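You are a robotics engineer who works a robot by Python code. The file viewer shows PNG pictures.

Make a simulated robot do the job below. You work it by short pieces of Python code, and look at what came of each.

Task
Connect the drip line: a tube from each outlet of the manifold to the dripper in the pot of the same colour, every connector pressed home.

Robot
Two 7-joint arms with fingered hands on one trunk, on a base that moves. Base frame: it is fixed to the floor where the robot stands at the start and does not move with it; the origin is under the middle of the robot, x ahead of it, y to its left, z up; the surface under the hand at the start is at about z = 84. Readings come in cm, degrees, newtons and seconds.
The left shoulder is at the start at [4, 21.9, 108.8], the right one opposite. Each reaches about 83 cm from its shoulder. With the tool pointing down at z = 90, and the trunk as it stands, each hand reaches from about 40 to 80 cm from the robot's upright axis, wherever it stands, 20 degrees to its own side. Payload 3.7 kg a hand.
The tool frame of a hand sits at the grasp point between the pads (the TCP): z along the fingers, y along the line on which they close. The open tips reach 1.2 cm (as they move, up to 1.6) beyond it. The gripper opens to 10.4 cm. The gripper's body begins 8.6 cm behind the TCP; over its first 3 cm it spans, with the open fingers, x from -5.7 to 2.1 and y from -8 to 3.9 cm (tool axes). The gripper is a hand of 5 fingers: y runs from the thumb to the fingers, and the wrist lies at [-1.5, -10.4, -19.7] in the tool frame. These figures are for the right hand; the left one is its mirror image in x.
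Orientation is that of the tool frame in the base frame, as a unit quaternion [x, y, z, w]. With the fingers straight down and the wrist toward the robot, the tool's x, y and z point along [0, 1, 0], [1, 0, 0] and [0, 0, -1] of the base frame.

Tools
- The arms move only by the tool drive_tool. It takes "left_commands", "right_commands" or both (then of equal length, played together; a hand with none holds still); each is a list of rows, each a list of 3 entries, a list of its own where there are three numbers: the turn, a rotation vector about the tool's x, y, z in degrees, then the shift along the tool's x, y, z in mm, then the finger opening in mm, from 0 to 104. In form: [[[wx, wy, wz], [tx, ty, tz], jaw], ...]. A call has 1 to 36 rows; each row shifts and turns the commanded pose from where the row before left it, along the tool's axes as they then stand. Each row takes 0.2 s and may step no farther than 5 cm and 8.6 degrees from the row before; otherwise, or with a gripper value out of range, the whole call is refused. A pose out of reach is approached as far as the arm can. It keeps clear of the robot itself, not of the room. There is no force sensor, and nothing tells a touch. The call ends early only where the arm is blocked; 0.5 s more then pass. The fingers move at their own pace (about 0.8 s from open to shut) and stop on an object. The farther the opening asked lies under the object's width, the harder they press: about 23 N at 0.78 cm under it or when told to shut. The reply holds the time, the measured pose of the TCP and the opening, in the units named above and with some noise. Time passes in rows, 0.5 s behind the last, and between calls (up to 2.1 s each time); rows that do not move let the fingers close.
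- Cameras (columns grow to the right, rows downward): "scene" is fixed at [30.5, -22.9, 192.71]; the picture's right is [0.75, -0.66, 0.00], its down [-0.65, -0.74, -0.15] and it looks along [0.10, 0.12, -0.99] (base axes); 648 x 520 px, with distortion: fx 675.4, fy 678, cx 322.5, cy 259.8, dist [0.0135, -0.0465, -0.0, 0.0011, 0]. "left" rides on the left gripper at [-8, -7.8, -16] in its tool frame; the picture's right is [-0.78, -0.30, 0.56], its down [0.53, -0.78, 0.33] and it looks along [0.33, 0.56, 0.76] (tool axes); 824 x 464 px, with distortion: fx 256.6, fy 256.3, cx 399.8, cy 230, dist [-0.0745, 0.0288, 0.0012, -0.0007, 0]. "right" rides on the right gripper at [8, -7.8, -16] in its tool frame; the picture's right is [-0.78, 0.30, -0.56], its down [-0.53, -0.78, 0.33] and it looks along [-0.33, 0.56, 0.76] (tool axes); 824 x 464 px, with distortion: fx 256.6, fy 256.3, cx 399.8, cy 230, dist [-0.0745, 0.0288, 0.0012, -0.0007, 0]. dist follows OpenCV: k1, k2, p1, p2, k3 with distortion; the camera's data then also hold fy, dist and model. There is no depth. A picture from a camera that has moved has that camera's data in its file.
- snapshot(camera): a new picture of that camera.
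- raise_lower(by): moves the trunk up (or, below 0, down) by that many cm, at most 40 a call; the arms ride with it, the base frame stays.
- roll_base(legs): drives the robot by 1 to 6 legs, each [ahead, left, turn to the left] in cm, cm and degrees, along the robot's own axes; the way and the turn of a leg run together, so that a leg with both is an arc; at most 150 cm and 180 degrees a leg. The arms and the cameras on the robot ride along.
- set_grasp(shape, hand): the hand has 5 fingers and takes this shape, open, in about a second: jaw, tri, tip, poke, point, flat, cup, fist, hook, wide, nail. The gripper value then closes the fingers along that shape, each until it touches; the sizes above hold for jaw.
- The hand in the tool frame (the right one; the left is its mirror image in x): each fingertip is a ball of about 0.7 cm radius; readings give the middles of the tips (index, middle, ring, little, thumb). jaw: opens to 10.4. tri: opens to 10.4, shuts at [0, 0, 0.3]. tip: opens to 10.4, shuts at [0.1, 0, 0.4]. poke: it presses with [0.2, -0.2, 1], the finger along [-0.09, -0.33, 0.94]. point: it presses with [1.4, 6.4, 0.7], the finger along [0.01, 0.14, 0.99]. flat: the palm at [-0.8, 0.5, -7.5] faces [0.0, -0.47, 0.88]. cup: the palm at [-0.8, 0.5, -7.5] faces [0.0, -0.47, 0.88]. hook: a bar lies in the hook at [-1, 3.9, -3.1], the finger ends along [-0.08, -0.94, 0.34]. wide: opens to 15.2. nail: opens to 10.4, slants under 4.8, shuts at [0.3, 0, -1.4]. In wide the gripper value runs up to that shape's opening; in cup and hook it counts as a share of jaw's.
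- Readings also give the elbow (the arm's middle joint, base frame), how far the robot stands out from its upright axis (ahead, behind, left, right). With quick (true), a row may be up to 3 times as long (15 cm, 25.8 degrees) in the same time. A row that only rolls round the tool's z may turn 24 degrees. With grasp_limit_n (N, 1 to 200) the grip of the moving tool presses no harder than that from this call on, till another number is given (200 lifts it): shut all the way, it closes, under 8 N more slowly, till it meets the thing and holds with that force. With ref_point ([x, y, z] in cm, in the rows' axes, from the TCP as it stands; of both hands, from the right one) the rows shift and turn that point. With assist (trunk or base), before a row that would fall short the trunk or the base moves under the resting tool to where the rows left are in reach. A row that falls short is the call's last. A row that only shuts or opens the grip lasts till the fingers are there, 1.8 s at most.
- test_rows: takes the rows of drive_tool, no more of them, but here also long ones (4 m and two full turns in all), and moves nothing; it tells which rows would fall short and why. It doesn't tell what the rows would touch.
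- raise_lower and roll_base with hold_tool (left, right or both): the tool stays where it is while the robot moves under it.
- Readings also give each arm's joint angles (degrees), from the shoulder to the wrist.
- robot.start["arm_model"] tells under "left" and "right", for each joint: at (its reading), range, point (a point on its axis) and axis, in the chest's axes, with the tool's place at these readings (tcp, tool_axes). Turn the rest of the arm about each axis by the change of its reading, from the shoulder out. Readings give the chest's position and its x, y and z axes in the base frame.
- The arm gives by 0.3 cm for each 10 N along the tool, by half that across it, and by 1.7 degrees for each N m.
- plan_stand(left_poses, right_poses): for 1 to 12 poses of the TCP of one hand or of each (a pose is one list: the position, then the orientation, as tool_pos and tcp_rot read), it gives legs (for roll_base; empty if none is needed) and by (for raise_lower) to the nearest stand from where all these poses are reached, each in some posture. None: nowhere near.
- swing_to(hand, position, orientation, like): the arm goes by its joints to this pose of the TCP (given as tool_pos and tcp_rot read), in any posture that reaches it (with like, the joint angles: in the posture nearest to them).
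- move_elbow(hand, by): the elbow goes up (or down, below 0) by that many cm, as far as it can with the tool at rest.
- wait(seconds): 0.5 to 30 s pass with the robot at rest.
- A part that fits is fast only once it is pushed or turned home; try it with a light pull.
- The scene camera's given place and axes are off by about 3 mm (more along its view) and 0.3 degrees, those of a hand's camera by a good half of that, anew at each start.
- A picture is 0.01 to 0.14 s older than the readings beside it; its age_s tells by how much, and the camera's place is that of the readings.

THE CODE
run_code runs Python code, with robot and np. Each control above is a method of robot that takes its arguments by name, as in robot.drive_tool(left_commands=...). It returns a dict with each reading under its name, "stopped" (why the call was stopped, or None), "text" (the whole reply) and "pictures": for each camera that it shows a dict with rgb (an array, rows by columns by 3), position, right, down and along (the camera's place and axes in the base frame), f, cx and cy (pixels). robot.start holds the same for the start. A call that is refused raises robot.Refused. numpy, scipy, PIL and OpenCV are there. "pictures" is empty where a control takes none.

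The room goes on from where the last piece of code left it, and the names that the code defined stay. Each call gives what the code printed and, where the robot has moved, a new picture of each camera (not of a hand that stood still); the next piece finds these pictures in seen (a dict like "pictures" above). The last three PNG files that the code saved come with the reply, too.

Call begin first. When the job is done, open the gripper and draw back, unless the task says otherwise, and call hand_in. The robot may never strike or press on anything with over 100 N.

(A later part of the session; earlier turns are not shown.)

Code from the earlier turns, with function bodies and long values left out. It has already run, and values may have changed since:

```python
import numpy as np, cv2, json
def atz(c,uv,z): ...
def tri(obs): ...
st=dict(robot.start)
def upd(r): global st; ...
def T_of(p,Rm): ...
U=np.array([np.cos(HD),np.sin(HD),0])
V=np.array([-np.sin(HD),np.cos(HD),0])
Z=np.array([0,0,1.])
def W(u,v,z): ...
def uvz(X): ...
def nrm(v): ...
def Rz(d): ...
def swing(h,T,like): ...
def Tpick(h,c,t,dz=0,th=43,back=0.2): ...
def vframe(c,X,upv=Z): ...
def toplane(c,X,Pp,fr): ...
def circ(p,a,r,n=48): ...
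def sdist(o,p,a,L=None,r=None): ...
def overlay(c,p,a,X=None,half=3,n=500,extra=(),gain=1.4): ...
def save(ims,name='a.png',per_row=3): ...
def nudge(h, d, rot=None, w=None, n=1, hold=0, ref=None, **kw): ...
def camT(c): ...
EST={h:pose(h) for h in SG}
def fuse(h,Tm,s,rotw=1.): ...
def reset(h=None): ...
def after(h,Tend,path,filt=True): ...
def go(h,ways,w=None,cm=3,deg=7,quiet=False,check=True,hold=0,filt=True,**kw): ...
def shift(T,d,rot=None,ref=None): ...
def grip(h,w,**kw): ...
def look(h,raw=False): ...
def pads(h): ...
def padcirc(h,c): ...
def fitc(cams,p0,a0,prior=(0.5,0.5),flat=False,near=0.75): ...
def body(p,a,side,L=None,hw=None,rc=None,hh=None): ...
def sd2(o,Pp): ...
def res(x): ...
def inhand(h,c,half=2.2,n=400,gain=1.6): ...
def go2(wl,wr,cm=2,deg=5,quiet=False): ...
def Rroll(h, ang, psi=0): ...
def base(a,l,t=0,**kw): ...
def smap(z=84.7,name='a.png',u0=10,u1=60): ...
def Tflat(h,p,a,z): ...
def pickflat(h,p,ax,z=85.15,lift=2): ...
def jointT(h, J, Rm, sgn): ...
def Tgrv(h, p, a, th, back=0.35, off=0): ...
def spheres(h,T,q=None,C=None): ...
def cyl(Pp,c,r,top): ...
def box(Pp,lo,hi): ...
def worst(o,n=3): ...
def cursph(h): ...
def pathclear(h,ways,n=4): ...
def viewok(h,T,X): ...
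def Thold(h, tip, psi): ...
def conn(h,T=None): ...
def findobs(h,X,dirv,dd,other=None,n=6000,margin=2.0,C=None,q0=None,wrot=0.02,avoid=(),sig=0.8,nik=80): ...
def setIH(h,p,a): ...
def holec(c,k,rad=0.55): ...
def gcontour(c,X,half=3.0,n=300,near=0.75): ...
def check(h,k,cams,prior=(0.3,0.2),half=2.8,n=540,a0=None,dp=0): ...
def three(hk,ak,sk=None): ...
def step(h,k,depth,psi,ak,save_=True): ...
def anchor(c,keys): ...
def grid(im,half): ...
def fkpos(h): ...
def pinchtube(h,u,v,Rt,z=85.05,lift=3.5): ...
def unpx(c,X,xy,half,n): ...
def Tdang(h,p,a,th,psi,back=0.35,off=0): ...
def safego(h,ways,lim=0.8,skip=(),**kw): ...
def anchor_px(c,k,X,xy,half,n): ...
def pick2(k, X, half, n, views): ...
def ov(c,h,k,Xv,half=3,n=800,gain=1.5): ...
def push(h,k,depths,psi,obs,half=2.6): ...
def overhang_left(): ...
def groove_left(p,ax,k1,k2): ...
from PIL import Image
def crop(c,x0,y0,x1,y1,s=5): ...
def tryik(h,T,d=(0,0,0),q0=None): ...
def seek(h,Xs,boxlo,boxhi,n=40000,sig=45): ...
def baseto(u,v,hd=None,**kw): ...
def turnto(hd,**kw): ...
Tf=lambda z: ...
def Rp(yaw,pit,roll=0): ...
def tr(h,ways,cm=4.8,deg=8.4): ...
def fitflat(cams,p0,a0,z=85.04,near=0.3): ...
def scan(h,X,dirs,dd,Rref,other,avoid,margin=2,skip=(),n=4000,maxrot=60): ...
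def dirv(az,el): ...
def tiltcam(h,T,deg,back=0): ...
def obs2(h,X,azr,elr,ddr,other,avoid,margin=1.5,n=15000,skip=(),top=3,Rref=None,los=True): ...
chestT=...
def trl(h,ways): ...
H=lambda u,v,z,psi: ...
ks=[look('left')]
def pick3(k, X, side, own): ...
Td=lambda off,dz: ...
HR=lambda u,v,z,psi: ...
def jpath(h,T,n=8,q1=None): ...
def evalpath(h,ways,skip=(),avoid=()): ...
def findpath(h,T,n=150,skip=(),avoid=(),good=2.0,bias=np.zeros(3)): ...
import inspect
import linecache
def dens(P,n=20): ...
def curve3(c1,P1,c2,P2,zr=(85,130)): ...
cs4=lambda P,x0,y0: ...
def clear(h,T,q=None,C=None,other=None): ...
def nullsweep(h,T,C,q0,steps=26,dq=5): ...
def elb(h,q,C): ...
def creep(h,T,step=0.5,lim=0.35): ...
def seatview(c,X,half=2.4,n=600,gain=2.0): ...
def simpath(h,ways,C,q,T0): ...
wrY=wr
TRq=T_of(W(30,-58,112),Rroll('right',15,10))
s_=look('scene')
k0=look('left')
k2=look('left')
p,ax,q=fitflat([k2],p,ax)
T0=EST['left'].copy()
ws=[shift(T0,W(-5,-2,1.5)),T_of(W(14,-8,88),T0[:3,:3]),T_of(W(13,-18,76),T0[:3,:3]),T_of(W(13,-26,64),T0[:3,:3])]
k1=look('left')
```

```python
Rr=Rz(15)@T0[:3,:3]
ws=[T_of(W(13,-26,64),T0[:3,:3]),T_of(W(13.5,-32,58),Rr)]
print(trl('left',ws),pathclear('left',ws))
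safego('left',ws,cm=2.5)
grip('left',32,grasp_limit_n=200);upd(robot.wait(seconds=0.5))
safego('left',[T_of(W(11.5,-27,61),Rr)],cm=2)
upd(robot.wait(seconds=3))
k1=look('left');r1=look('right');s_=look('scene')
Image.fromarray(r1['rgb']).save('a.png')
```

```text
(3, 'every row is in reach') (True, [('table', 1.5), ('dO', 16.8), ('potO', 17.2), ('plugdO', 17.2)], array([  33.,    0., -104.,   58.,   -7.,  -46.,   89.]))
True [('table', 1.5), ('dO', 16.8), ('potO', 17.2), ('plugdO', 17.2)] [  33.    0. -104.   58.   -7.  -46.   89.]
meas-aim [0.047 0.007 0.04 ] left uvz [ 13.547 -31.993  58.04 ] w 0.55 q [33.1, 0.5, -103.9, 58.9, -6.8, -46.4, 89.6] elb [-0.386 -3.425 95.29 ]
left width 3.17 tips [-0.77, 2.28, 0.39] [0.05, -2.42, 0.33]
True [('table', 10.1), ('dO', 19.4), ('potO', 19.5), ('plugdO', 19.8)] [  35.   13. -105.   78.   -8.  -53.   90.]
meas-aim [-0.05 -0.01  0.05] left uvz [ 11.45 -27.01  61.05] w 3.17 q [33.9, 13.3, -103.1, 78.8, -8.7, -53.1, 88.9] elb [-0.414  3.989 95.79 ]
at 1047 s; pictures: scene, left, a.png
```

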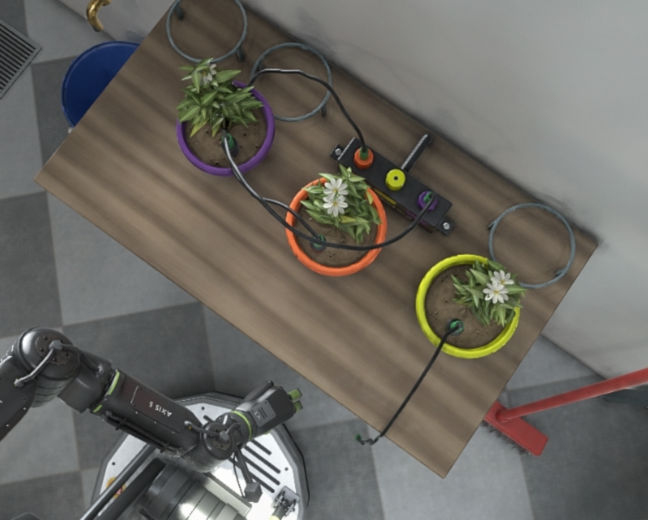

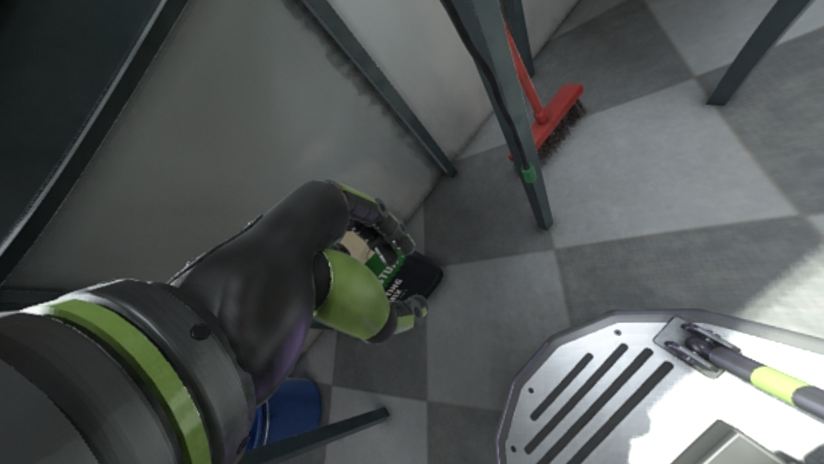

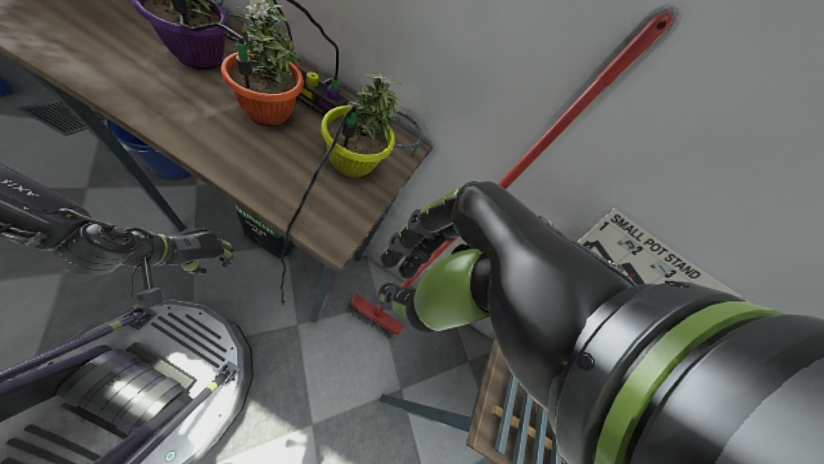

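```python
pR,e=tri([(s_,(358,438)),(k1,(528,174)),(r1,(282,301))]);print(uvz(pR),e)
pR,aR,q=fitc([k1,r1],pR,-Z,prior=(0.7,0.2),near=1.0);print(uvz(pR),uvz(aR),q)
print('leg foot',uvz(atz(k1,(546,227),0)),uvz(atz(r1,(316,320),0)))
print('leg mid',uvz(tri([(k1,(500,60)),(r1,(327,278))])[0]))
save([overlay(k1,pR,aR,half=4,n=600,gain=2.2),overlay(r1,pR,aR,half=4,n=600,gain=2.2)])
C0=chestT()
for du,dv in ((0,0),(0,-10),(3,-10),(6,-10),(6,-16),(10,-10)):
    for psi in (-15,10,35):
        T=Tdang('left',pR,-Z,13,psi=psi);C=shift(C0,W(du,dv,0));ok,m,q_=tryik('left',T,(du,dv,0));print(du,dv,psi,ok,m,q_,worst(clear('left',T,q_,C),2))
```

```text
[ 15.379 -43.193  47.813] [0.2597981289439754, 0.20439196169292798, 0.314025926015503]
[ 15.192 -43.293  47.865] [ 0.018  0.012 -1.   ] [0.019, 0.039]
leg foot [ 23.529 -50.446   0.   ] [ 24.137 -52.223   0.   ]
leg mid [ 25.099 -51.091  55.09 ]
0 0 -15 False 1.0 [ 23. -22. -52.   3. -66. -34. 130.] [('table', 12.6), ('dY', 17.8)]
0 0 10 False 1.0 [ 23. -22. -90.  13. -38. -19. 122.] [('table', 13.3), ('dY', 17.0)]
0 0 35 False 1.0 [ 25. -22. -90.  10. -56.  -4. 121.] [('table', 10.5), ('dY', 15.6)]
0 -10 -15 False 1.0 [ 19. -22. -32.   6. -94. -28. 139.] [('table', 14.7), ('dY', 17.8)]
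0 -10 10 False 4.0 [  22.  -19.  -45.    6. -103.  -12.  142.] [('table', 12.4), ('dY', 17.0)]
0 -10 35 False 5.0 [ 20. -18. -26.  12. -88.   8.  88.] [('table', 10.5), ('dY', 15.6)]
3 -10 -15 False 1.0 [ 18. -22. -42.   3. -90. -31. 144.] [('table', 13.9), ('dY', 17.8)]
3 -10 10 False 3.0 [  20.  -19.  -52.    5. -102.  -15.  148.] [('table', 11.9), ('dY', 17.0)]
3 -10 35 False 1.0 [ 23. -20.  -4.   3. -77.  10.  56.] [('table', 9.0), ('dY', 15.6)]
6 -10 -15 False 1.0 [ 15. -22. -49.   3. -86. -34. 147.] [('table', 13.9), ('dY', 17.8)]
6 -10 10 False 1.0 [ 18. -21. -67.   3. -93. -18. 153.] [('table', 11.7), ('dY', 17.0)]
6 -10 35 False 5.0 [ 17. -18. -22.   8. -60.   9.  55.] [('table', 10.0), ('dY', 15.6)]
6 -16 -15 True 10.0 [ 15. -13. -92.  18. -40. -37. 145.] [('table', 15.1), ('dY', 17.8)]
6 -16 10 True 20.0 [ 18.  -3. -93.  30. -49. -24. 134.] [('table', 13.1), ('dY', 17.0)]
6 -16 35 True 19.0 [ 15.  -4. -58.  25. -56.   6.  88.] [('table', 9.9), ('dY', 15.6)]
10 -10 -15 False 1.0 [ 11. -22. -59.   3. -80. -37. 151.] [('table', 13.5), ('dY', 17.8)]
10 -10 10 True 7.0 [  15.  -16. -100.   15.  -52.  -26.  143.] [('table', 12.1), ('dY', 17.0)]
10 -10 35 True 12.0 [ 17. -11. -89.  18. -99.  -8. 159.] [('table', 9.3), ('dY', 15.6)]
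at 1047 s; pictures: a.png
```

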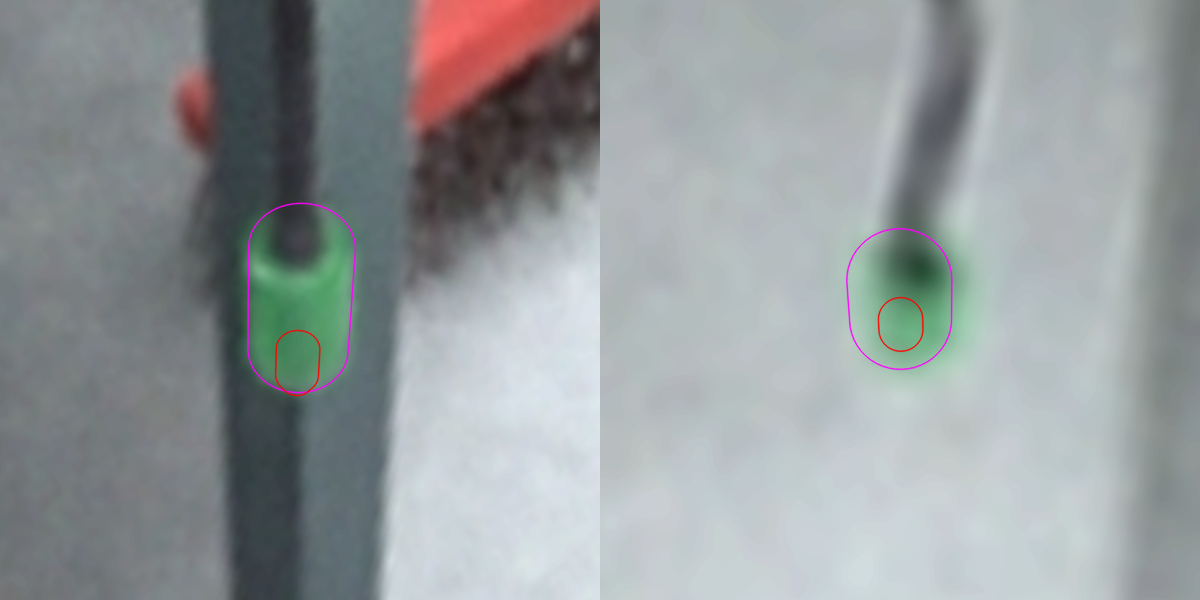

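```python
safego('left',[T_of(W(8,-12,70),Rroll('left',12,10))],w=32)
C0=chestT();Cn=shift(C0,W(5,-21,0));print(worst(clear('right',shift(EST['right'],W(5,-21,0)),np.array(st['right_joint angles']),Cn),4),worst(clear('left',shift(EST['left'],W(5,-21,0)),np.array(st['left_joint angles']),Cn),4))
baseto(-16,-45)
print(st['stands out'])
C0=chestT()
for psi in (-10,5,20):
    T=Tdang('left',pR,-Z,13,psi=psi);ok,m,q_=tryik('left',T);print(psi,ok,m,q_,worst(clear('left',T,q_,C0),2))
    print(trl('left',[Tdang('left',pR,-Z,13,psi=psi,off=6),T,H(14,-43,62,psi),H(12.5,-43,86,psi),H(13,-48,104,20),H(20,-56,116,30)]))
```

```text
True [('table', 8.1), ('dO', 19.7), ('potO', 20.1), ('plugdO', 20.1)] [ 33.  49. -99. 113. -14. -50. 101.]
meas-aim [-0.038  0.001  0.03 ] left uvz [  7.962 -11.999  70.03 ] w 3.17 q [33.4, 48.8, -99.7, 113.7, -14.1, -50.4, 101.6] elb [ -5.115  20.703 103.04 ]
[('bench2', 9.0), ('table', 37.1), ('broom', 39.8), ('plY', 40.7)] [('table', 3.9), ('dO', 19.9), ('potO', 20.0), ('plugdO', 20.3)]
chest [-15.967 -45.162 122.04 ] [-4.99, -47.4, 14.0]
[38.3, 30.1, 51.0, 59.4]
-10 True 25.0 [ 17.   2. -92.  36. -38. -37. 138.] [('table', 14.7), ('dY', 17.7)]
(12, 'left hand would fall short: row 9, 10, 11, 12 (row 9: joint 4, 6 at its end (1 is at the shoulder); short by 4.0 cm and 7.0 degrees; another posture of the arm reaches the last pose; with assist the robot looks for a place from which the rows are in reach)')
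5 True 28.0 [ 18.   5. -93.  39. -45. -27. 134.] [('table', 13.8), ('dY', 17.3)]
(12, 'left hand would fall short: row 9, 10, 11 (row 9: joint 4 at its end (1 is at the shoulder); short by 6.5 cm and 5.0 degrees; another posture of the arm reaches the last pose; with assist the robot looks for a place from which the rows are in reach)')
20 True 30.0 [ 18.   7. -84.  37. -61. -13. 130.] [('table', 11.9), ('dY', 16.5)]
(12, 'left hand would fall short: row 9, 10, 11 (row 9: joint 4 at its end (1 is at the shoulder); short by 6.5 cm and 0.0 degrees; another posture of the arm reaches the last pose; with assist the robot looks for a place from which the rows are in reach)')
at 1051 s; pictures: scene, right, left
```

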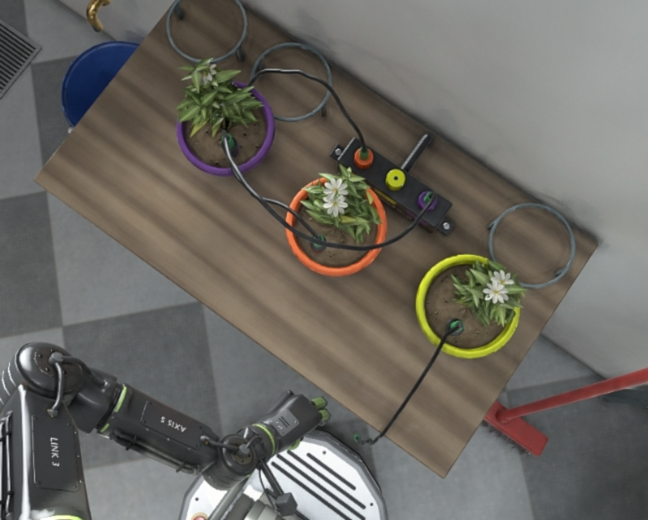

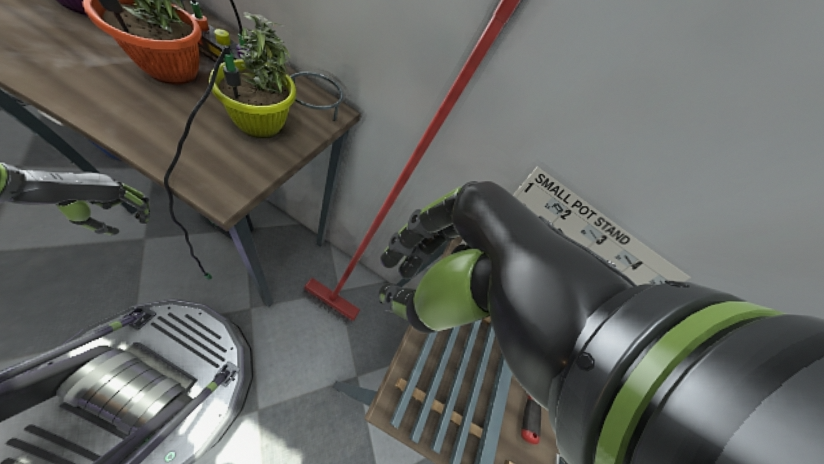

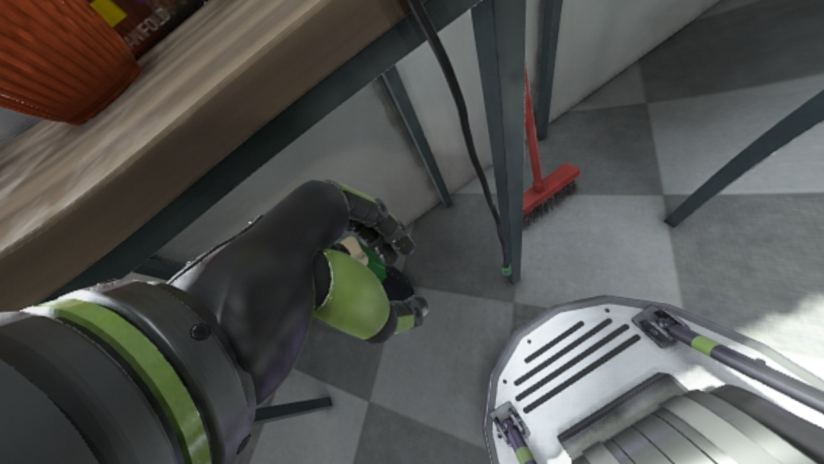

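```python
psi=10;T=Tdang('left',pR,-Z,13,psi=psi)
base_=[Tdang('left',pR,-Z,13,psi=psi,off=6),T]
ups={'a':[H(14,-43,62,15),H(13,-46,85,40),H(21,-52,94,50),H(22,-56,108,45),H(20,-56,116,35)],
 'b':[H(14,-43,62,15),H(13,-46,85,30),H(22,-50,92,30),H(25,-54,106,30),H(22,-56,116,30)],
 'c':[H(14,-43,62,20),H(13,-47,85,55),H(18,-52,98,60),H(20,-56,116,45)]}
for nm,up in ups.items():
    print(nm,trl('left',base_+up));simpath('left',base_+up,C0,np.array(st['left_joint angles']),EST['left'])
```

```text
a (12, 'every row is in reach')
   [ 16. -37.  49.] True [ 18.  14. -87.  43. -56. -18. 136.] [ -2. -17.  92.] [('table', 5.0), ('potY', 16.7), ('dY', 16.8)]
   [ 15. -43.  49.] True [ 17.   6. -88.  38. -50. -22. 130.] [ -3. -22.  92.] [('table', 12.7), ('potY', 16.7), ('dY', 16.8)]
   [ 14. -43.  65.] True [ 26.  30. -94.  96. -19. -49.  97.] [ 0. -9. 97.] [('table', 6.6), ('dY', 17.1), ('potY', 17.2)]
   [ 13. -46.  88.] True [ 58.  38. -97. 134.  22. -60.  70.] [ 10.  -5. 108.] [('table', 1.3), ('potY', 15.6), ('dY', 18.0)]
   [ 21. -52.  97.] True [ 78.  27. -90. 118.  56. -53.  52.] [ 16. -10. 116.] [('table', 5.5), ('potY', 11.8), ('tP', 12.4)]
   [ 22. -56. 111.] True [ 93.  18. -79. 113.  73. -66.  57.] [ 18. -15. 124.] [('tP', 11.3), ('table', 13.0), ('plugdY', 13.0)]
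   [ 20. -56. 119.] True [104.  15. -73. 113.  78. -77.  71.] [ 18. -17. 130.] [('tP', 12.7), ('plY', 18.8), ('plugdY', 21.3)]
b (12, 'every row is in reach')
   [ 16. -37.  49.] True [ 18.  14. -87.  43. -56. -18. 136.] [ -2. -17.  92.] [('table', 5.0), ('potY', 16.7), ('dY', 16.8)]
   [ 15. -43.  49.] True [ 17.   6. -88.  38. -50. -22. 130.] [ -3. -22.  92.] [('table', 12.7), ('potY', 16.7), ('dY', 16.8)]
   [ 14. -43.  65.] True [ 26.  30. -94.  96. -19. -49.  97.] [ 0. -9. 97.] [('table', 6.6), ('dY', 17.1), ('potY', 17.2)]
   [ 13. -46.  88.] True [ 50.  36. -92. 136.  15. -71.  76.] [  8.  -6. 105.] [('table', 1.6), ('potY', 16.2), ('dY', 18.4)]
   [ 22. -50.  95.] True [ 64.  27. -82. 123.  37. -71.  69.] [ 14. -10. 110.] [('table', 5.2), ('potY', 9.8), ('dY', 10.8)]
   [ 25. -54. 109.] True [ 81.  17. -71. 114.  58. -81.  67.] [ 18. -16. 118.] [('tP', 9.9), ('potY', 10.7), ('plugdY', 10.8)]
   [ 22. -56. 119.] True [ 93.  10. -63. 111.  69. -90.  70.] [ 19. -19. 125.] [('tP', 9.9), ('plY', 15.1), ('plO', 17.8)]
c (11, 'every row is in reach')
   [ 16. -37.  49.] True [ 18.  14. -87.  43. -56. -18. 136.] [ -2. -17.  92.] [('table', 5.0), ('potY', 16.7), ('dY', 16.8)]
   [ 15. -43.  49.] True [ 17.   6. -88.  38. -50. -22. 130.] [ -3. -22.  92.] [('table', 12.7), ('potY', 16.7), ('dY', 16.8)]
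   [ 14. -43.  65.] True [ 29.  31. -97.  96. -17. -45.  95.] [ 1. -8. 97.] [('table', 6.3), ('dY', 17.1), ('potY', 17.2)]
   [ 13. -47.  88.] True [  73.   36. -109.  129.   33.  -43.   61.] [ 13.  -6. 114.] [('table', 0.5), ('potY', 15.1), ('tP', 16.1)]
   [ 18. -52. 101.] True [  97.   27. -103.  121.   71.  -40.   48.] [ 17. -10. 125.] [('table', 6.2), ('tP', 13.7), ('potY', 14.3)]
   [ 20. -56. 119.] True [117.  19. -88. 111.  92. -57.  58.] [ 15. -15. 136.] [('tP', 14.9), ('plY', 16.0), ('plugdY', 16.6)]
at 1051 s; pictures: scene
```

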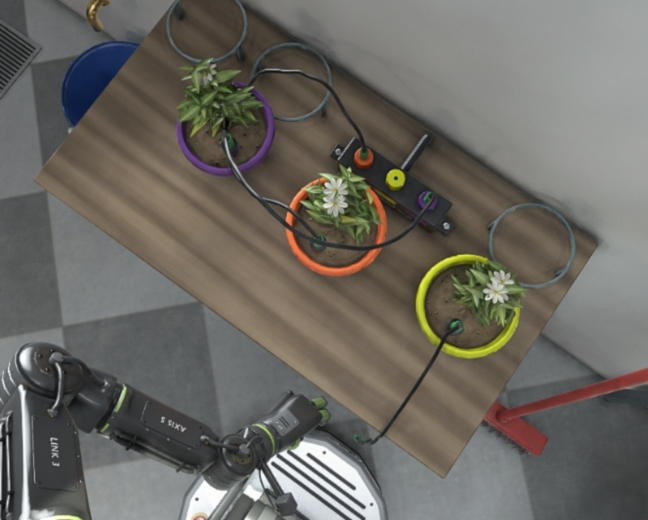

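```python
ups={'d':[H(13,-40,62,15),H(11.5,-35,75,35),H(12,-35,87,55),H(20,-42,100,55),H(21,-52,112,45),H(20,-56,116,35)],
'e':[H(13,-40,62,15),H(11.5,-36,75,30),H(12.5,-36,86,45),H(21,-40,92,45),H(23,-48,106,40),H(20,-56,116,35)]}
for nm,up in ups.items():
    print(nm,trl('left',base_+up));simpath('left',base_+up,C0,np.array(st['left_joint angles']),EST['left'])
```

```text
d (14, 'every row is in reach')
   [ 16. -37.  49.] True [ 18.  14. -87.  43. -56. -18. 136.] [ -2. -17.  92.] [('table', 5.0), ('potY', 16.7), ('dY', 16.8)]
   [ 15. -43.  49.] True [ 17.   6. -88.  38. -50. -22. 130.] [ -3. -22.  92.] [('table', 12.7), ('potY', 16.7), ('dY', 16.8)]
   [ 13. -40.  65.] True [ 25.  35. -94.  99. -21. -47.  99.] [-1. -6. 98.] [('table', 7.3), ('dY', 17.3), ('potY', 17.3)]
   [ 11. -35.  78.] True [  46.   57. -105.  126.   -0.  -38.   76.] [  1.   2. 109.] [('table', 2.8), ('potY', 19.8), ('dY', 19.8)]
   [ 12. -35.  90.] True [  86.   62. -122.  137.   45.  -29.   42.] [  4.   4. 120.] [('table', 2.8), ('potY', 17.0), ('potO', 18.4)]
   [ 20. -42. 103.] True [ 108.   45. -113.  127.   84.  -34.   34.] [ 10.  -2. 129.] [('table', 8.0), ('plY', 12.4), ('plugdY', 12.6)]
   [ 21. -52. 115.] True [ 121.   26. -101.  117.   92.  -45.   57.] [ 13. -11. 137.] [('plY', 12.6), ('plugdY', 13.3), ('dY', 15.3)]
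   [ 20. -56. 119.] True [129.  17. -98. 113.  93. -51.  73.] [ 12. -16. 141.] [('plY', 20.9), ('plugdY', 23.4), ('dY', 25.3)]
e (13, 'every row is in reach')
   [ 16. -37.  49.] True [ 18.  14. -87.  43. -56. -18. 136.] [ -2. -17.  92.] [('table', 5.0), ('potY', 16.7), ('dY', 16.8)]
   [ 15. -43.  49.] True [ 17.   6. -88.  38. -50. -22. 130.] [ -3. -22.  92.] [('table', 12.7), ('potY', 16.7), ('dY', 16.8)]
   [ 13. -40.  65.] True [ 25.  35. -94.  99. -21. -47.  99.] [-1. -6. 98.] [('table', 7.3), ('dY', 17.3), ('potY', 17.3)]
   [ 11. -36.  78.] True [  42.   55. -101.  127.   -3.  -44.   80.] [  1.   2. 107.] [('table', 3.0), ('potY', 19.8), ('dY', 19.9)]
   [ 12. -36.  89.] True [  70.   61. -107.  139.   31.  -39.   56.] [  3.   4. 116.] [('table', 3.0), ('potY', 16.9), ('potO', 18.4)]
   [ 21. -40.  95.] True [  85.   50. -104.  128.   56.  -40.   49.] [ 10.  -0. 120.] [('table', 6.2), ('potY', 9.5), ('dY', 10.5)]
   [ 23. -48. 109.] True [102.  34. -92. 122.  74. -55.  60.] [ 15.  -7. 128.] [('plugdY', 10.1), ('potY', 10.1), ('dY', 10.6)]
   [ 20. -56. 119.] True [114.  17. -84. 113.  84. -66.  73.] [ 16. -16. 135.] [('plY', 14.5), ('plugdY', 16.9), ('tP', 17.9)]
at 1051 s; pictures: scene
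```

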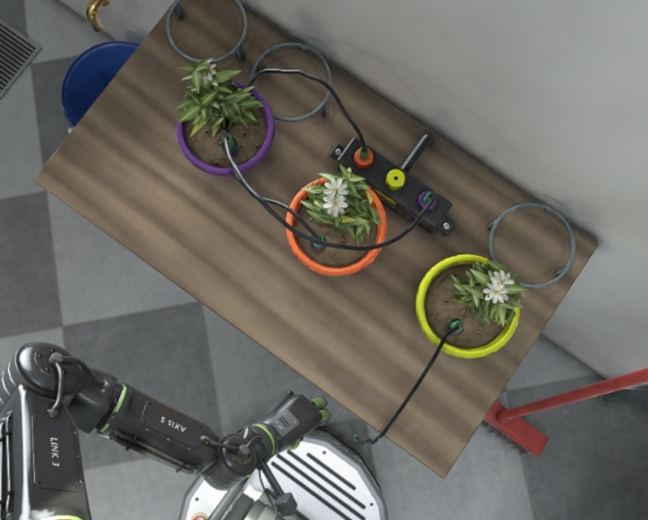

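```python
UPY=ups['d']
safego('left',[T_of(W(12,-32,58),Rroll('left',25,10)),Tdang('left',pR,-Z,30,psi=20,off=6)],w=32);ks=[look('left')]
safego('left',Tdang('left',pR,-Z,14,psi=-15,off=6));ks.append(look('left'))
pR,aR,q=fitc(ks,pR,-Z,prior=(1,0.2),near=1.2);print(uvz(pR),uvz(aR),q)
safego('left',Tdang('left',pR,-Z,14,psi=10,off=3.2));ks.append(look('left'))
pR,aR,q=fitc(ks,pR,-Z,prior=(1,0.1),near=1.0);print(uvz(pR),uvz(aR),q)
save([overlay(k,pR,aR,half=3,gain=2.0) for k in ks])
```

```text
False [('table', 5.2), ('potY', 15.1), ('dY', 15.4), ('plugdY', 15.8)] [ 22.  -1.  -7.   3. -70.  36.  74.]
Traceback (most recent call last):
  File "code250", line 2, in <module>
    safego('left',[T_of(W(12,-32,58),Rroll('left',25,10)),Tdang('left',pR,-Z,30,psi=20,off=6)],w=32);ks=[look('left')]
    ~~~~~~^^^^^^^^^^^^^^^^^^^^^^^^^^^^^^^^^^^^^^^^^^^^^^^^^^^^^^^^^^^^^^^^^^^^^^^^^^^^^^^^^^^^^^^^^^
  File "code85", line 5, in safego
    return go(h,ways,**kw)
  File "code23", line 24, in go
    if 'every row is in reach' not in t: raise Short(t)
                                         ^^^^^^^^^^^^^^
Short: left hand would fall short: row 10 (row 10: the arm is stretched; short by 0.6 cm and 1.0 degrees; the last pose is in reach with the trunk moved by -10.0 cm; with assist the robot looks for a place from which the rows are in reach)
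left fingertips at the last pose, as now bent (base frame): [[27.8, -33.4, 48.6], [28.0, -31.9, 47.7], [25.5, -27.3, 52.0], [25.4, -26.0, 52.1], [23.2, -32.1, 48.2]]
at 1051 s; pictures: scene
```

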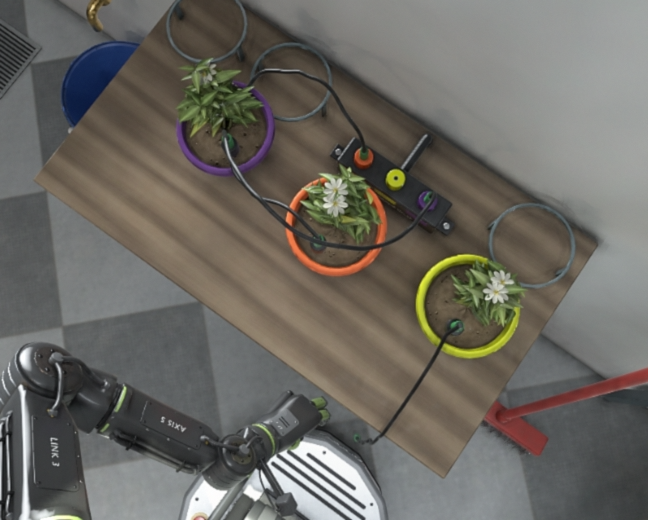

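```python
safego('left',[T_of(W(12,-32,58),Rroll('left',15,10)),shift(Tdang('left',pR,-Z,14,psi=20,off=6),1.5*Z)],w=32);ks=[look('left')]
safego('left',Tdang('left',pR,-Z,12,psi=-20,off=5.5));ks.append(look('left'))
pR,aR,q=fitc(ks,pR,-Z,prior=(1,0.2),near=1.2);print(uvz(pR),uvz(aR),q)
safego('left',Tdang('left',pR,-Z,14,psi=5,off=3.2));ks.append(look('left'))
pR,aR,q=fitc(ks,pR,-Z,prior=(1,0.1),near=1.0);print(uvz(pR),uvz(aR),q)
save([overlay(k,pR,aR,half=3,gain=2.0) for k in ks])
```

```text
True [('table', 5.2), ('potY', 15.2), ('dY', 15.3), ('plugdY', 15.7)] [ 20.  17. -83.  46. -59.  -9. 130.]
meas-aim [0.089 0.091 0.085] left uvz [ 17.268 -37.451  50.14 ] w 3.17 q [19.3, 17.2, -82.9, 46.5, -59.1, -8.9, 129.5] elb [ -1.623 -15.596  92.77 ]
True [('table', 10.9), ('potY', 16.0), ('dY', 16.2), ('plugdY', 16.6)] [  9.   8. -77.  45. -43. -43. 135.]
meas-aim [-0.041  0.082 -0.007] left uvz [ 13.151 -38.008  48.55 ] w 3.17 q [8.9, 8.1, -77.0, 46.0, -43.2, -42.8, 134.3] elb [ -6.602 -20.4    90.91 ]
[ 15.259 -43.166  47.864] [ 0.029  0.017 -0.999] [0.038, 0.039]
True [('table', 13.6), ('dY', 17.2), ('potY', 17.2), ('plugdY', 17.6)] [ 16.  10. -84.  42. -52. -23. 133.]
meas-aim [-0.048 -0.066  0.007] left uvz [ 15.398 -39.951  48.56 ] w 3.17 q [16.0, 10.3, -85.1, 41.9, -52.1, -23.2, 133.8] elb [ -3.006 -19.016  91.9  ]
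[ 15.294 -43.156  47.689] [ 0.019  0.009 -1.   ] [0.041, 0.042, 0.032]
at 1057 s; pictures: scene, left, a.png
```

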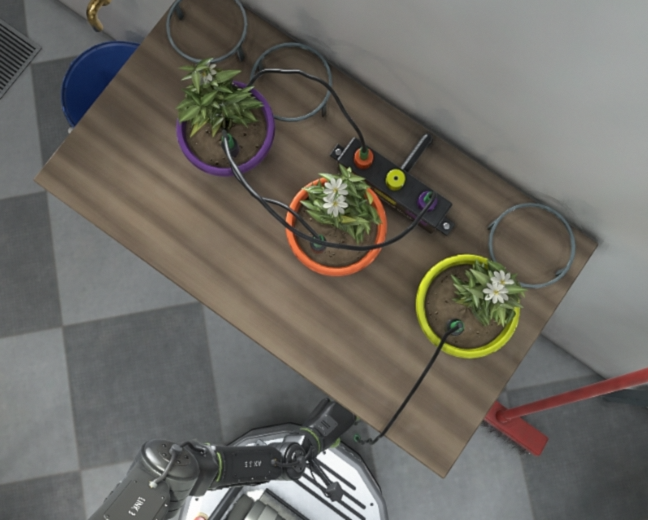

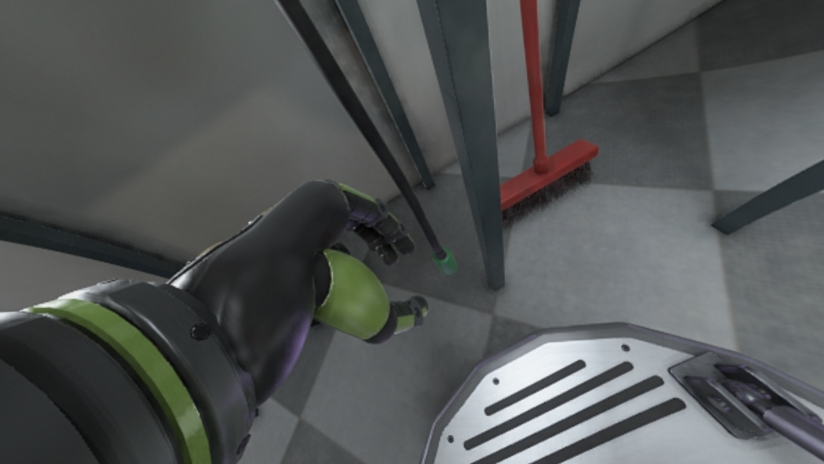

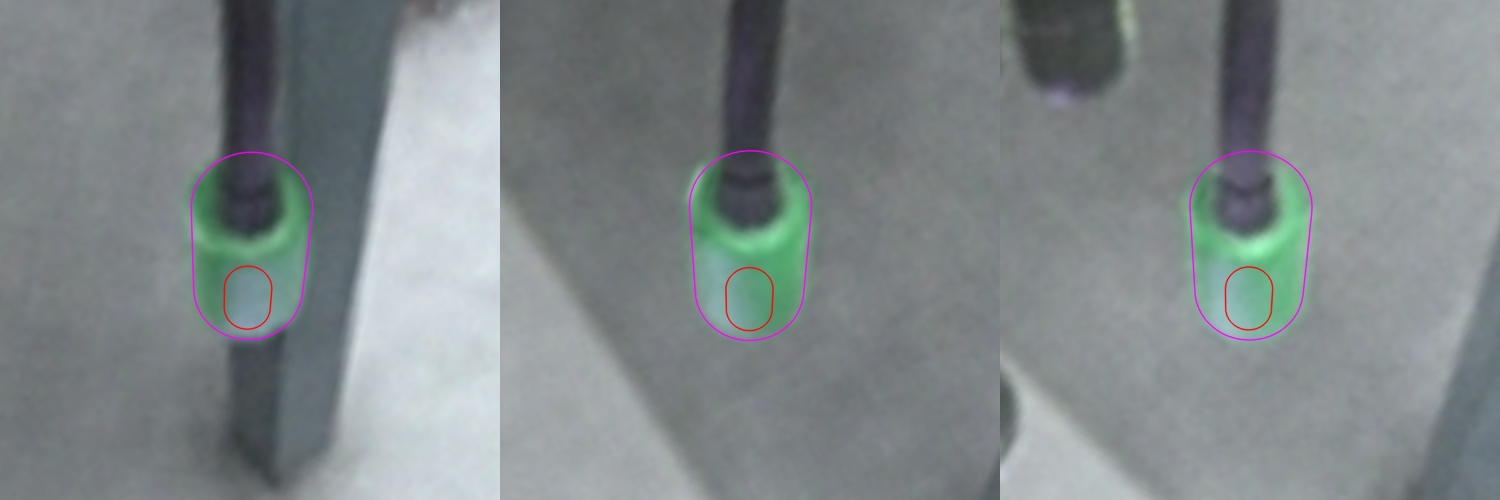

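```python
pR,_,q=fitc(ks,W(15.28,-43.16,47.8),-Z,prior=(0.06,0.02),near=1.0);print(uvz(pR),q)
go('left',Tdang('left',pR,-Z,14,psi=5,off=1.3),cm=1);k5=look('left')
p5,a5,q=fitc([k5],pR,-Z,prior=(0.1,0.03),near=1.0);print(uvz(p5-pR),q);pR=p5
go('left',Tdang('left',pR,-Z,14,psi=5,off=-0.08),cm=0.6);upd(robot.wait(seconds=0.5));k6=look('left')
p6,a6,q=fitc([k6],pR,-Z,prior=(0.1,0.03),near=1.0);print('last',uvz(p6-pR),q)
Ti=np.linalg.inv(EST['left']);print('in hand',(Ti@np.r_[p6,1])[:3],st['left_fingertips'])
save([overlay(k,pR,-Z,half=3,n=500,gain=2.0) for k in (k5,k6)]+[inhand('left',k6,n=500,gain=2)],per_row=4)
```

```text
[ 15.263 -43.154  47.796] [0.03, 0.041, 0.036]
meas-aim [-0.004  0.012  0.075] left uvz [ 15.28  -41.754  48.56 ] w 3.17 q [15.8, 7.8, -84.7, 40.5, -50.8, -23.9, 132.1] elb [ -3.444 -20.659  91.79 ]
[-0.043  0.004 -0.028] [0.02]
meas-aim [ 0.035 -0.151 -0.087] left uvz [ 15.156 -43.288  48.37 ] w 3.17 q [15.6, 5.2, -84.4, 37.8, -51.9, -24.0, 132.6] elb [ -3.656 -21.874  91.8  ]
last [0.035 0.009 0.007] [0.03]
in hand [0.205 0.133 0.624] [[-0.77, 2.28, 0.39], [0.9, 2.25, 0.39], [2.46, -0.67, -5.49], [3.61, -0.85, -6.17], [0.05, -2.42, 0.33]]
at 1059 s; pictures: scene, left, a.png
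```

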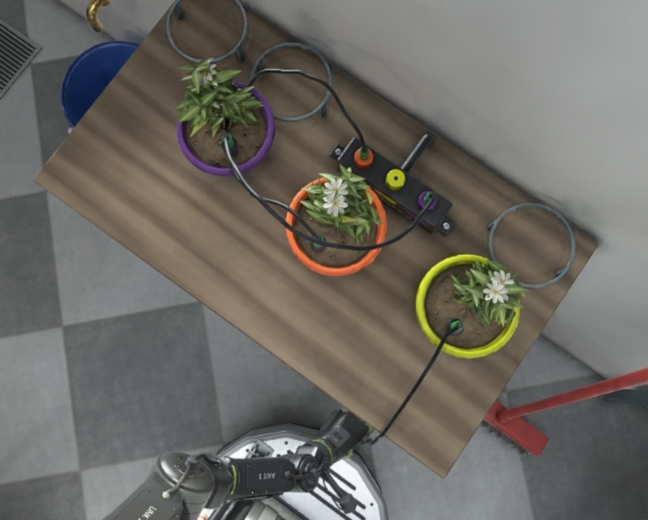

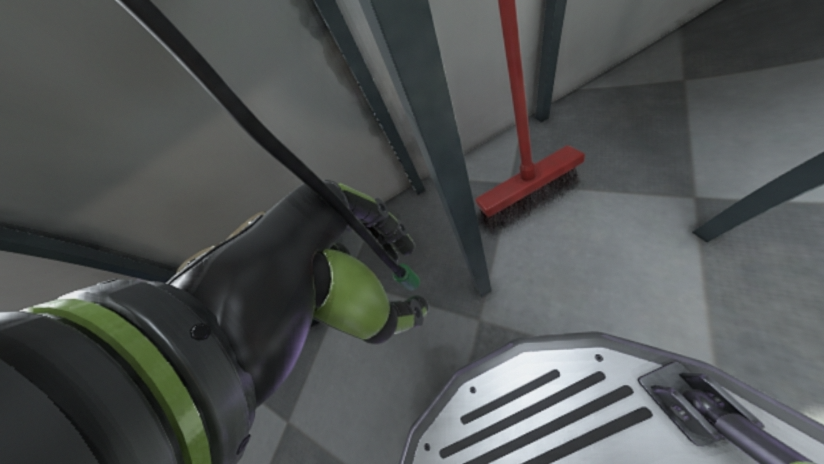

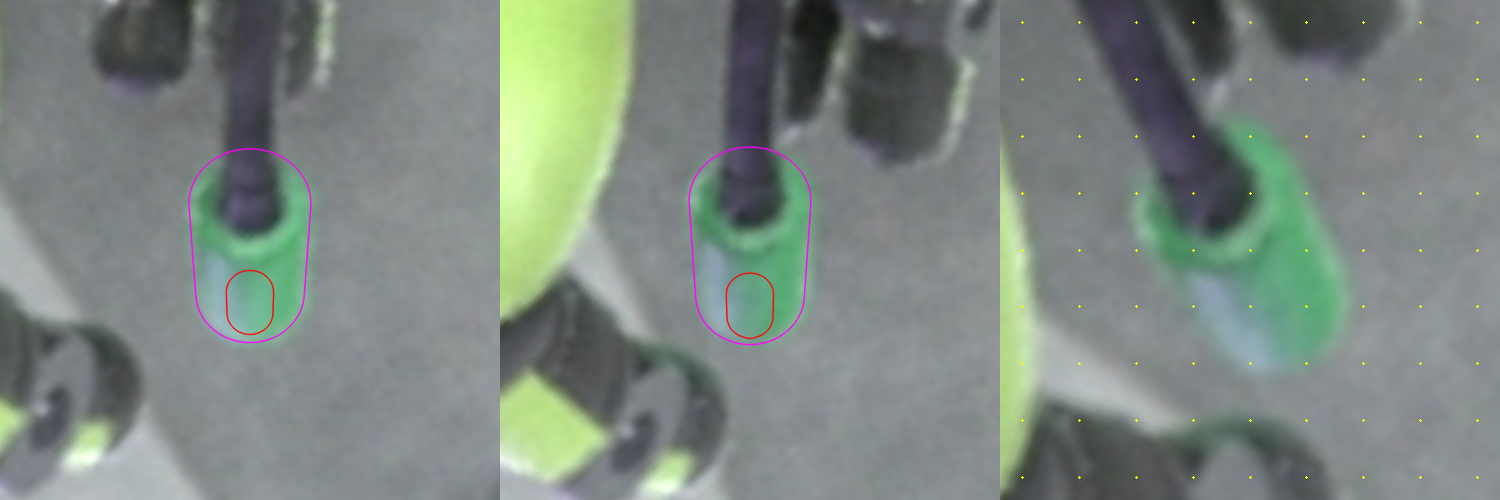

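```python
grip('left',18);grip('left',0,grasp_limit_n=10);setIH('left',p6,-Z)
f=st['left_fingertips'];print(f)
ims=[inhand('left',look('left'),gain=2)]
if 0.5<f[0][1]<1.45 and 0.6<f[1][1]<1.5 and f[4][1]<-0.7 and f[1][1]>f[0][1]-0.25:
    go('left',[H(13,-40,62,15),H(11.5,-35,75,35),H(12,-35,87,55),H(20,-42,100,55),H(21,-52,112,45),H(20,-56,116,35)],cm=3.5,deg=7)
    print(st['left_fingertips']);c3=look('left');ims.append(inhand('left',c3));c1=look('right')
    p_,a_=conn('left');ims+=[overlay(c,p_,a_,n=400,gain=1.6) for c in (c1,look('scene'))]
    Image.fromarray(c1['rgb']).save('b.png')
save(ims,per_row=4)
```

```text
left width 1.58 tips [-0.87, 1.54, 0.38] [0.03, -1.7, 0.3]
left width 0.53 tips [-0.85, 0.82, 0.32] [-0.06, -1.17, 0.27]
IH (array([0.205, 0.133, 0.624]), array([ 0.242, -0.   ,  0.97 ])) theta 14.017749563330488
[[-0.85, 0.82, 0.32], [0.89, 0.97, 0.32], [2.5, -0.68, -5.71], [3.6, -0.82, -6.3], [-0.06, -1.17, 0.27]]
meas-aim [ 0.146 -0.053  0.195] left uvz [ 20.009 -56.016 119.13 ] w 0.53 q [128.3, 16.6, -98.7, 111.0, 97.4, -50.6, 70.2] elb [ 12.451 -15.472 141.41 ]
[[-0.97, 0.72, 0.33], [0.89, 0.97, 0.32], [2.56, -0.46, -6.46], [3.6, -0.52, -7.2], [0.11, -0.98, 0.15]]
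at 1068 s; pictures: scene, left, b.png, a.png
```

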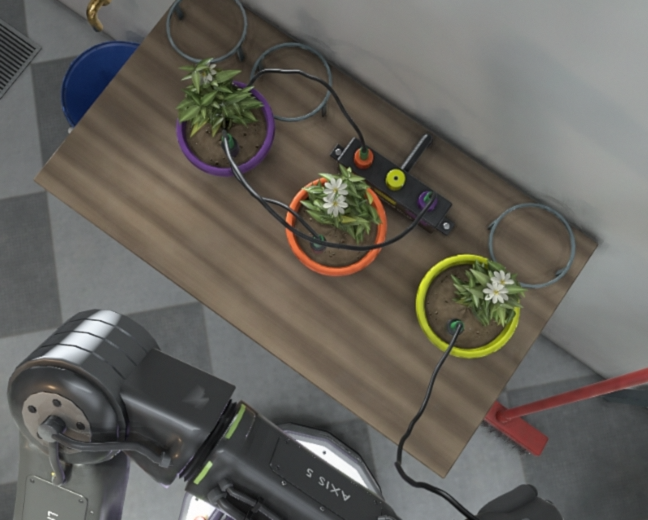

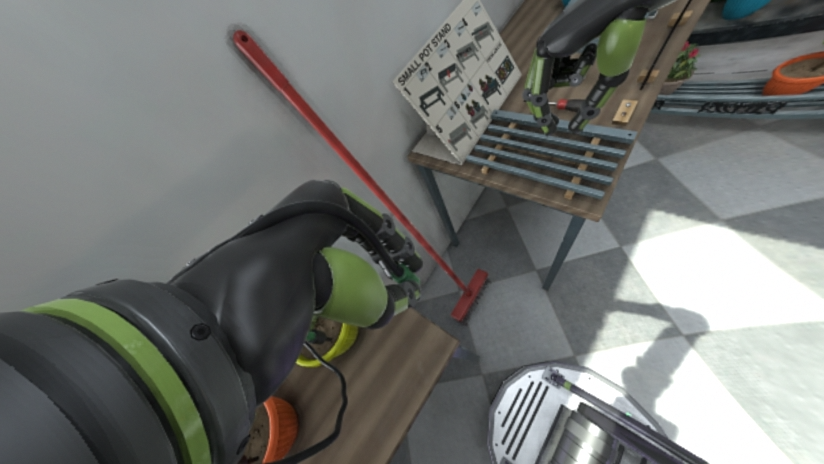

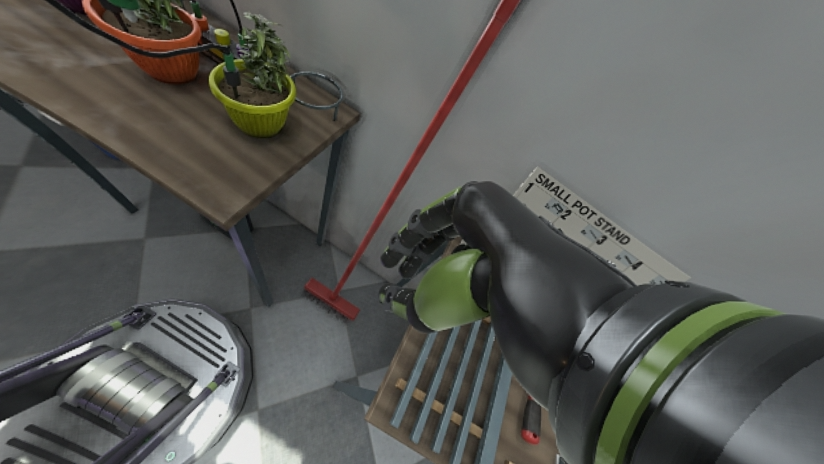

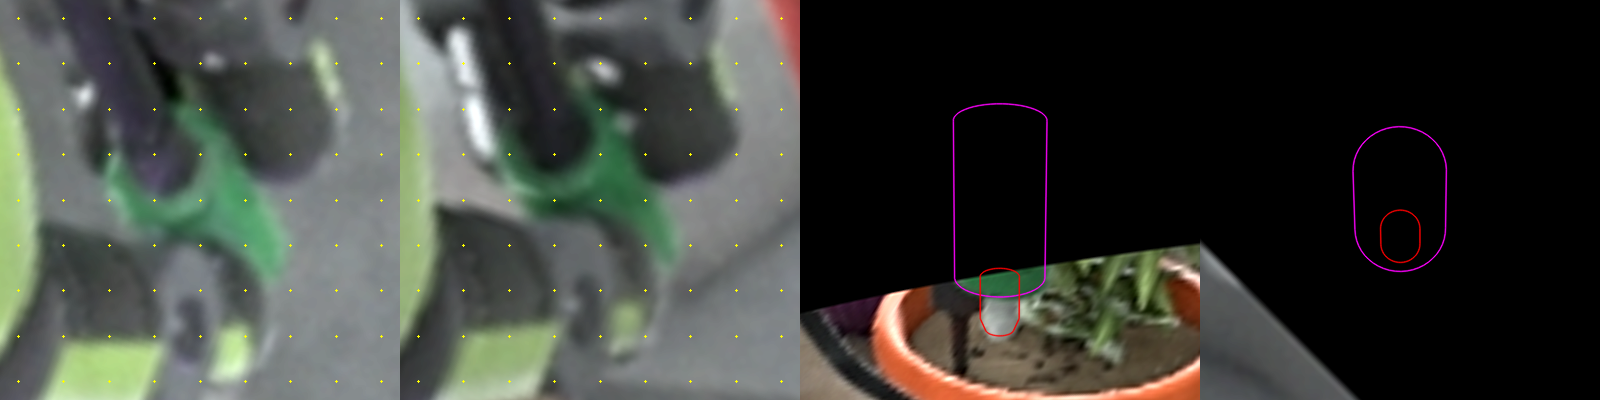

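```python
baseto(-3,-22)
print(st['left_fingertips'],uvz(EST['left'][:3,3]))
go('left',[H(40,-33,116,60),H(48,-33,114,65)],cm=3.5,deg=7)
print(st['left_fingertips']);c3=look('left')
save([inhand('left',c3)])
```

```text
chest [ -3.23  -21.771 122.35 ] [1.66, -21.58, 13.9]
[[-0.78, 0.74, 0.34], [0.89, 0.97, 0.32], [2.56, -0.46, -6.46], [3.6, -0.52, -7.2], [0.05, -1.13, 0.34]] [ 32.653 -32.715 118.93 ]
meas-aim [-0.263 -0.139  0.005] left uvz [ 47.637 -33.038 116.94 ] w 0.49 q [104.1, 6.8, -85.6, 62.2, 117.3, -66.2, -5.3] elb [ 31.223   2.498 129.31 ]
[[-0.92, 0.64, 0.42], [0.89, 0.97, 0.32], [2.56, -0.46, -6.46], [3.6, -0.52, -7.2], [0.05, -1.13, 0.34]]
at 1075 s; pictures: scene, right, left, a.png
```

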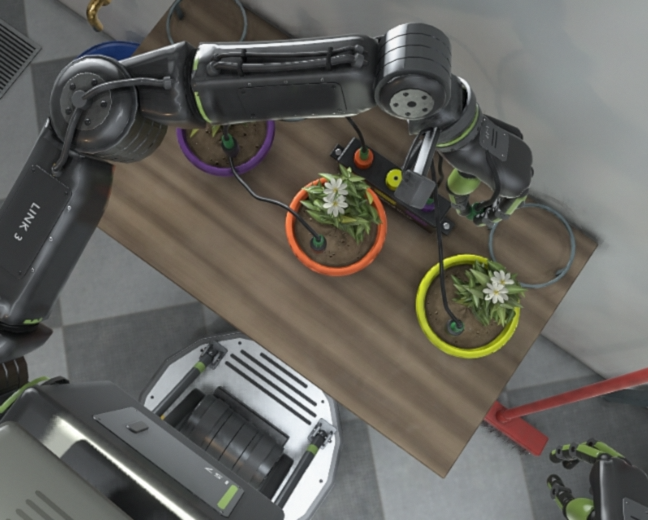

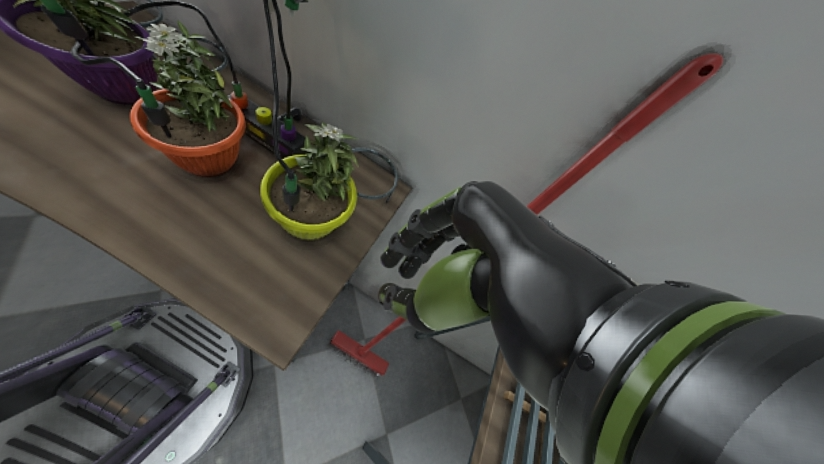

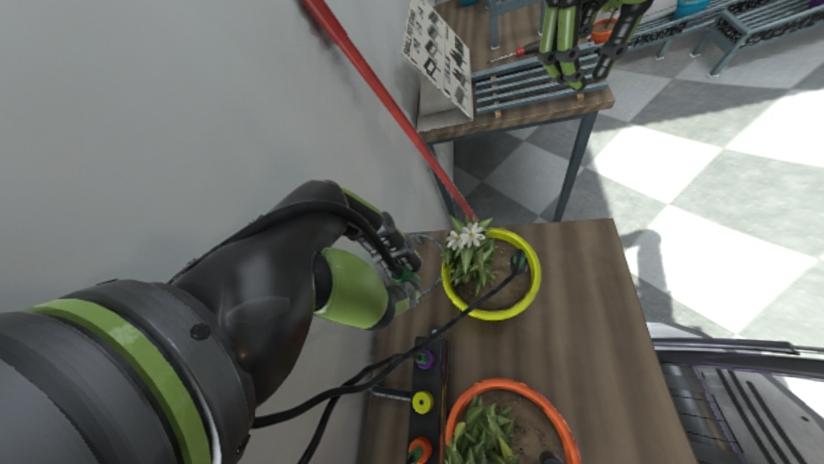

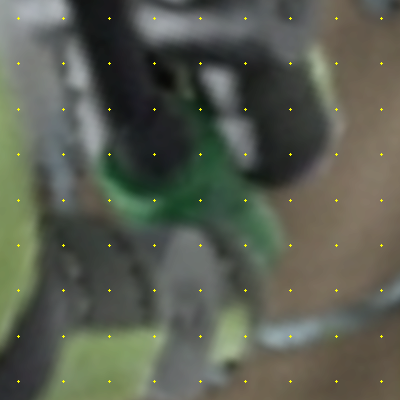

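```python
def tipped(u,v,z,psi,pit,rol):
    T=H(u,v,z,psi);y=nrm(T[:3,1]*[1,1,0]);side=np.cross(y,Z)   # side: open side (to the right of y)
    T=shift(T,np.zeros(3),rot=np.cross(Z,y)*pit);return shift(T,np.zeros(3),rot=np.cross(Z,side)*rol)
done=False
for pit,rol in ((45,22),(40,15),(35,5),(30,0)):
    ws=[H(39,-33,117,50),H(28,-31,117,20),tipped(26,-29,115,15,pit,rol)]
    t=trl('left',ws);print(pit,rol,t)
    if 'every' in t[1]:
        print(uvz(ws[-1][:3,:3]@[1.5,-10.4,-19.7]+ws[-1][:3,3]));go('left',ws,cm=3.5,deg=7,check=False);done=True;break
print(st['left_fingertips']);c3=look('left');c1=look('right')
Image.fromarray(c1['rgb']).save('b.png')
```

```text
45 22 (6, 'every row is in reach')
[ 31.053 -32.42  139.38 ]
meas-aim [-0.025 -0.079  0.055] left uvz [ 25.834 -29.09  117.99 ] w 0.6 q [128.9, -3.7, -99.3, 84.0, 132.2, -97.2, 77.2] elb [ 25.163  -3.454 140.91 ]
[[-0.92, 0.64, 0.42], [0.89, 0.97, 0.32], [2.56, -0.46, -6.46], [3.6, -0.52, -7.2], [0.07, -1.07, 0.23]]
at 1080 s; pictures: scene, left, b.png
```

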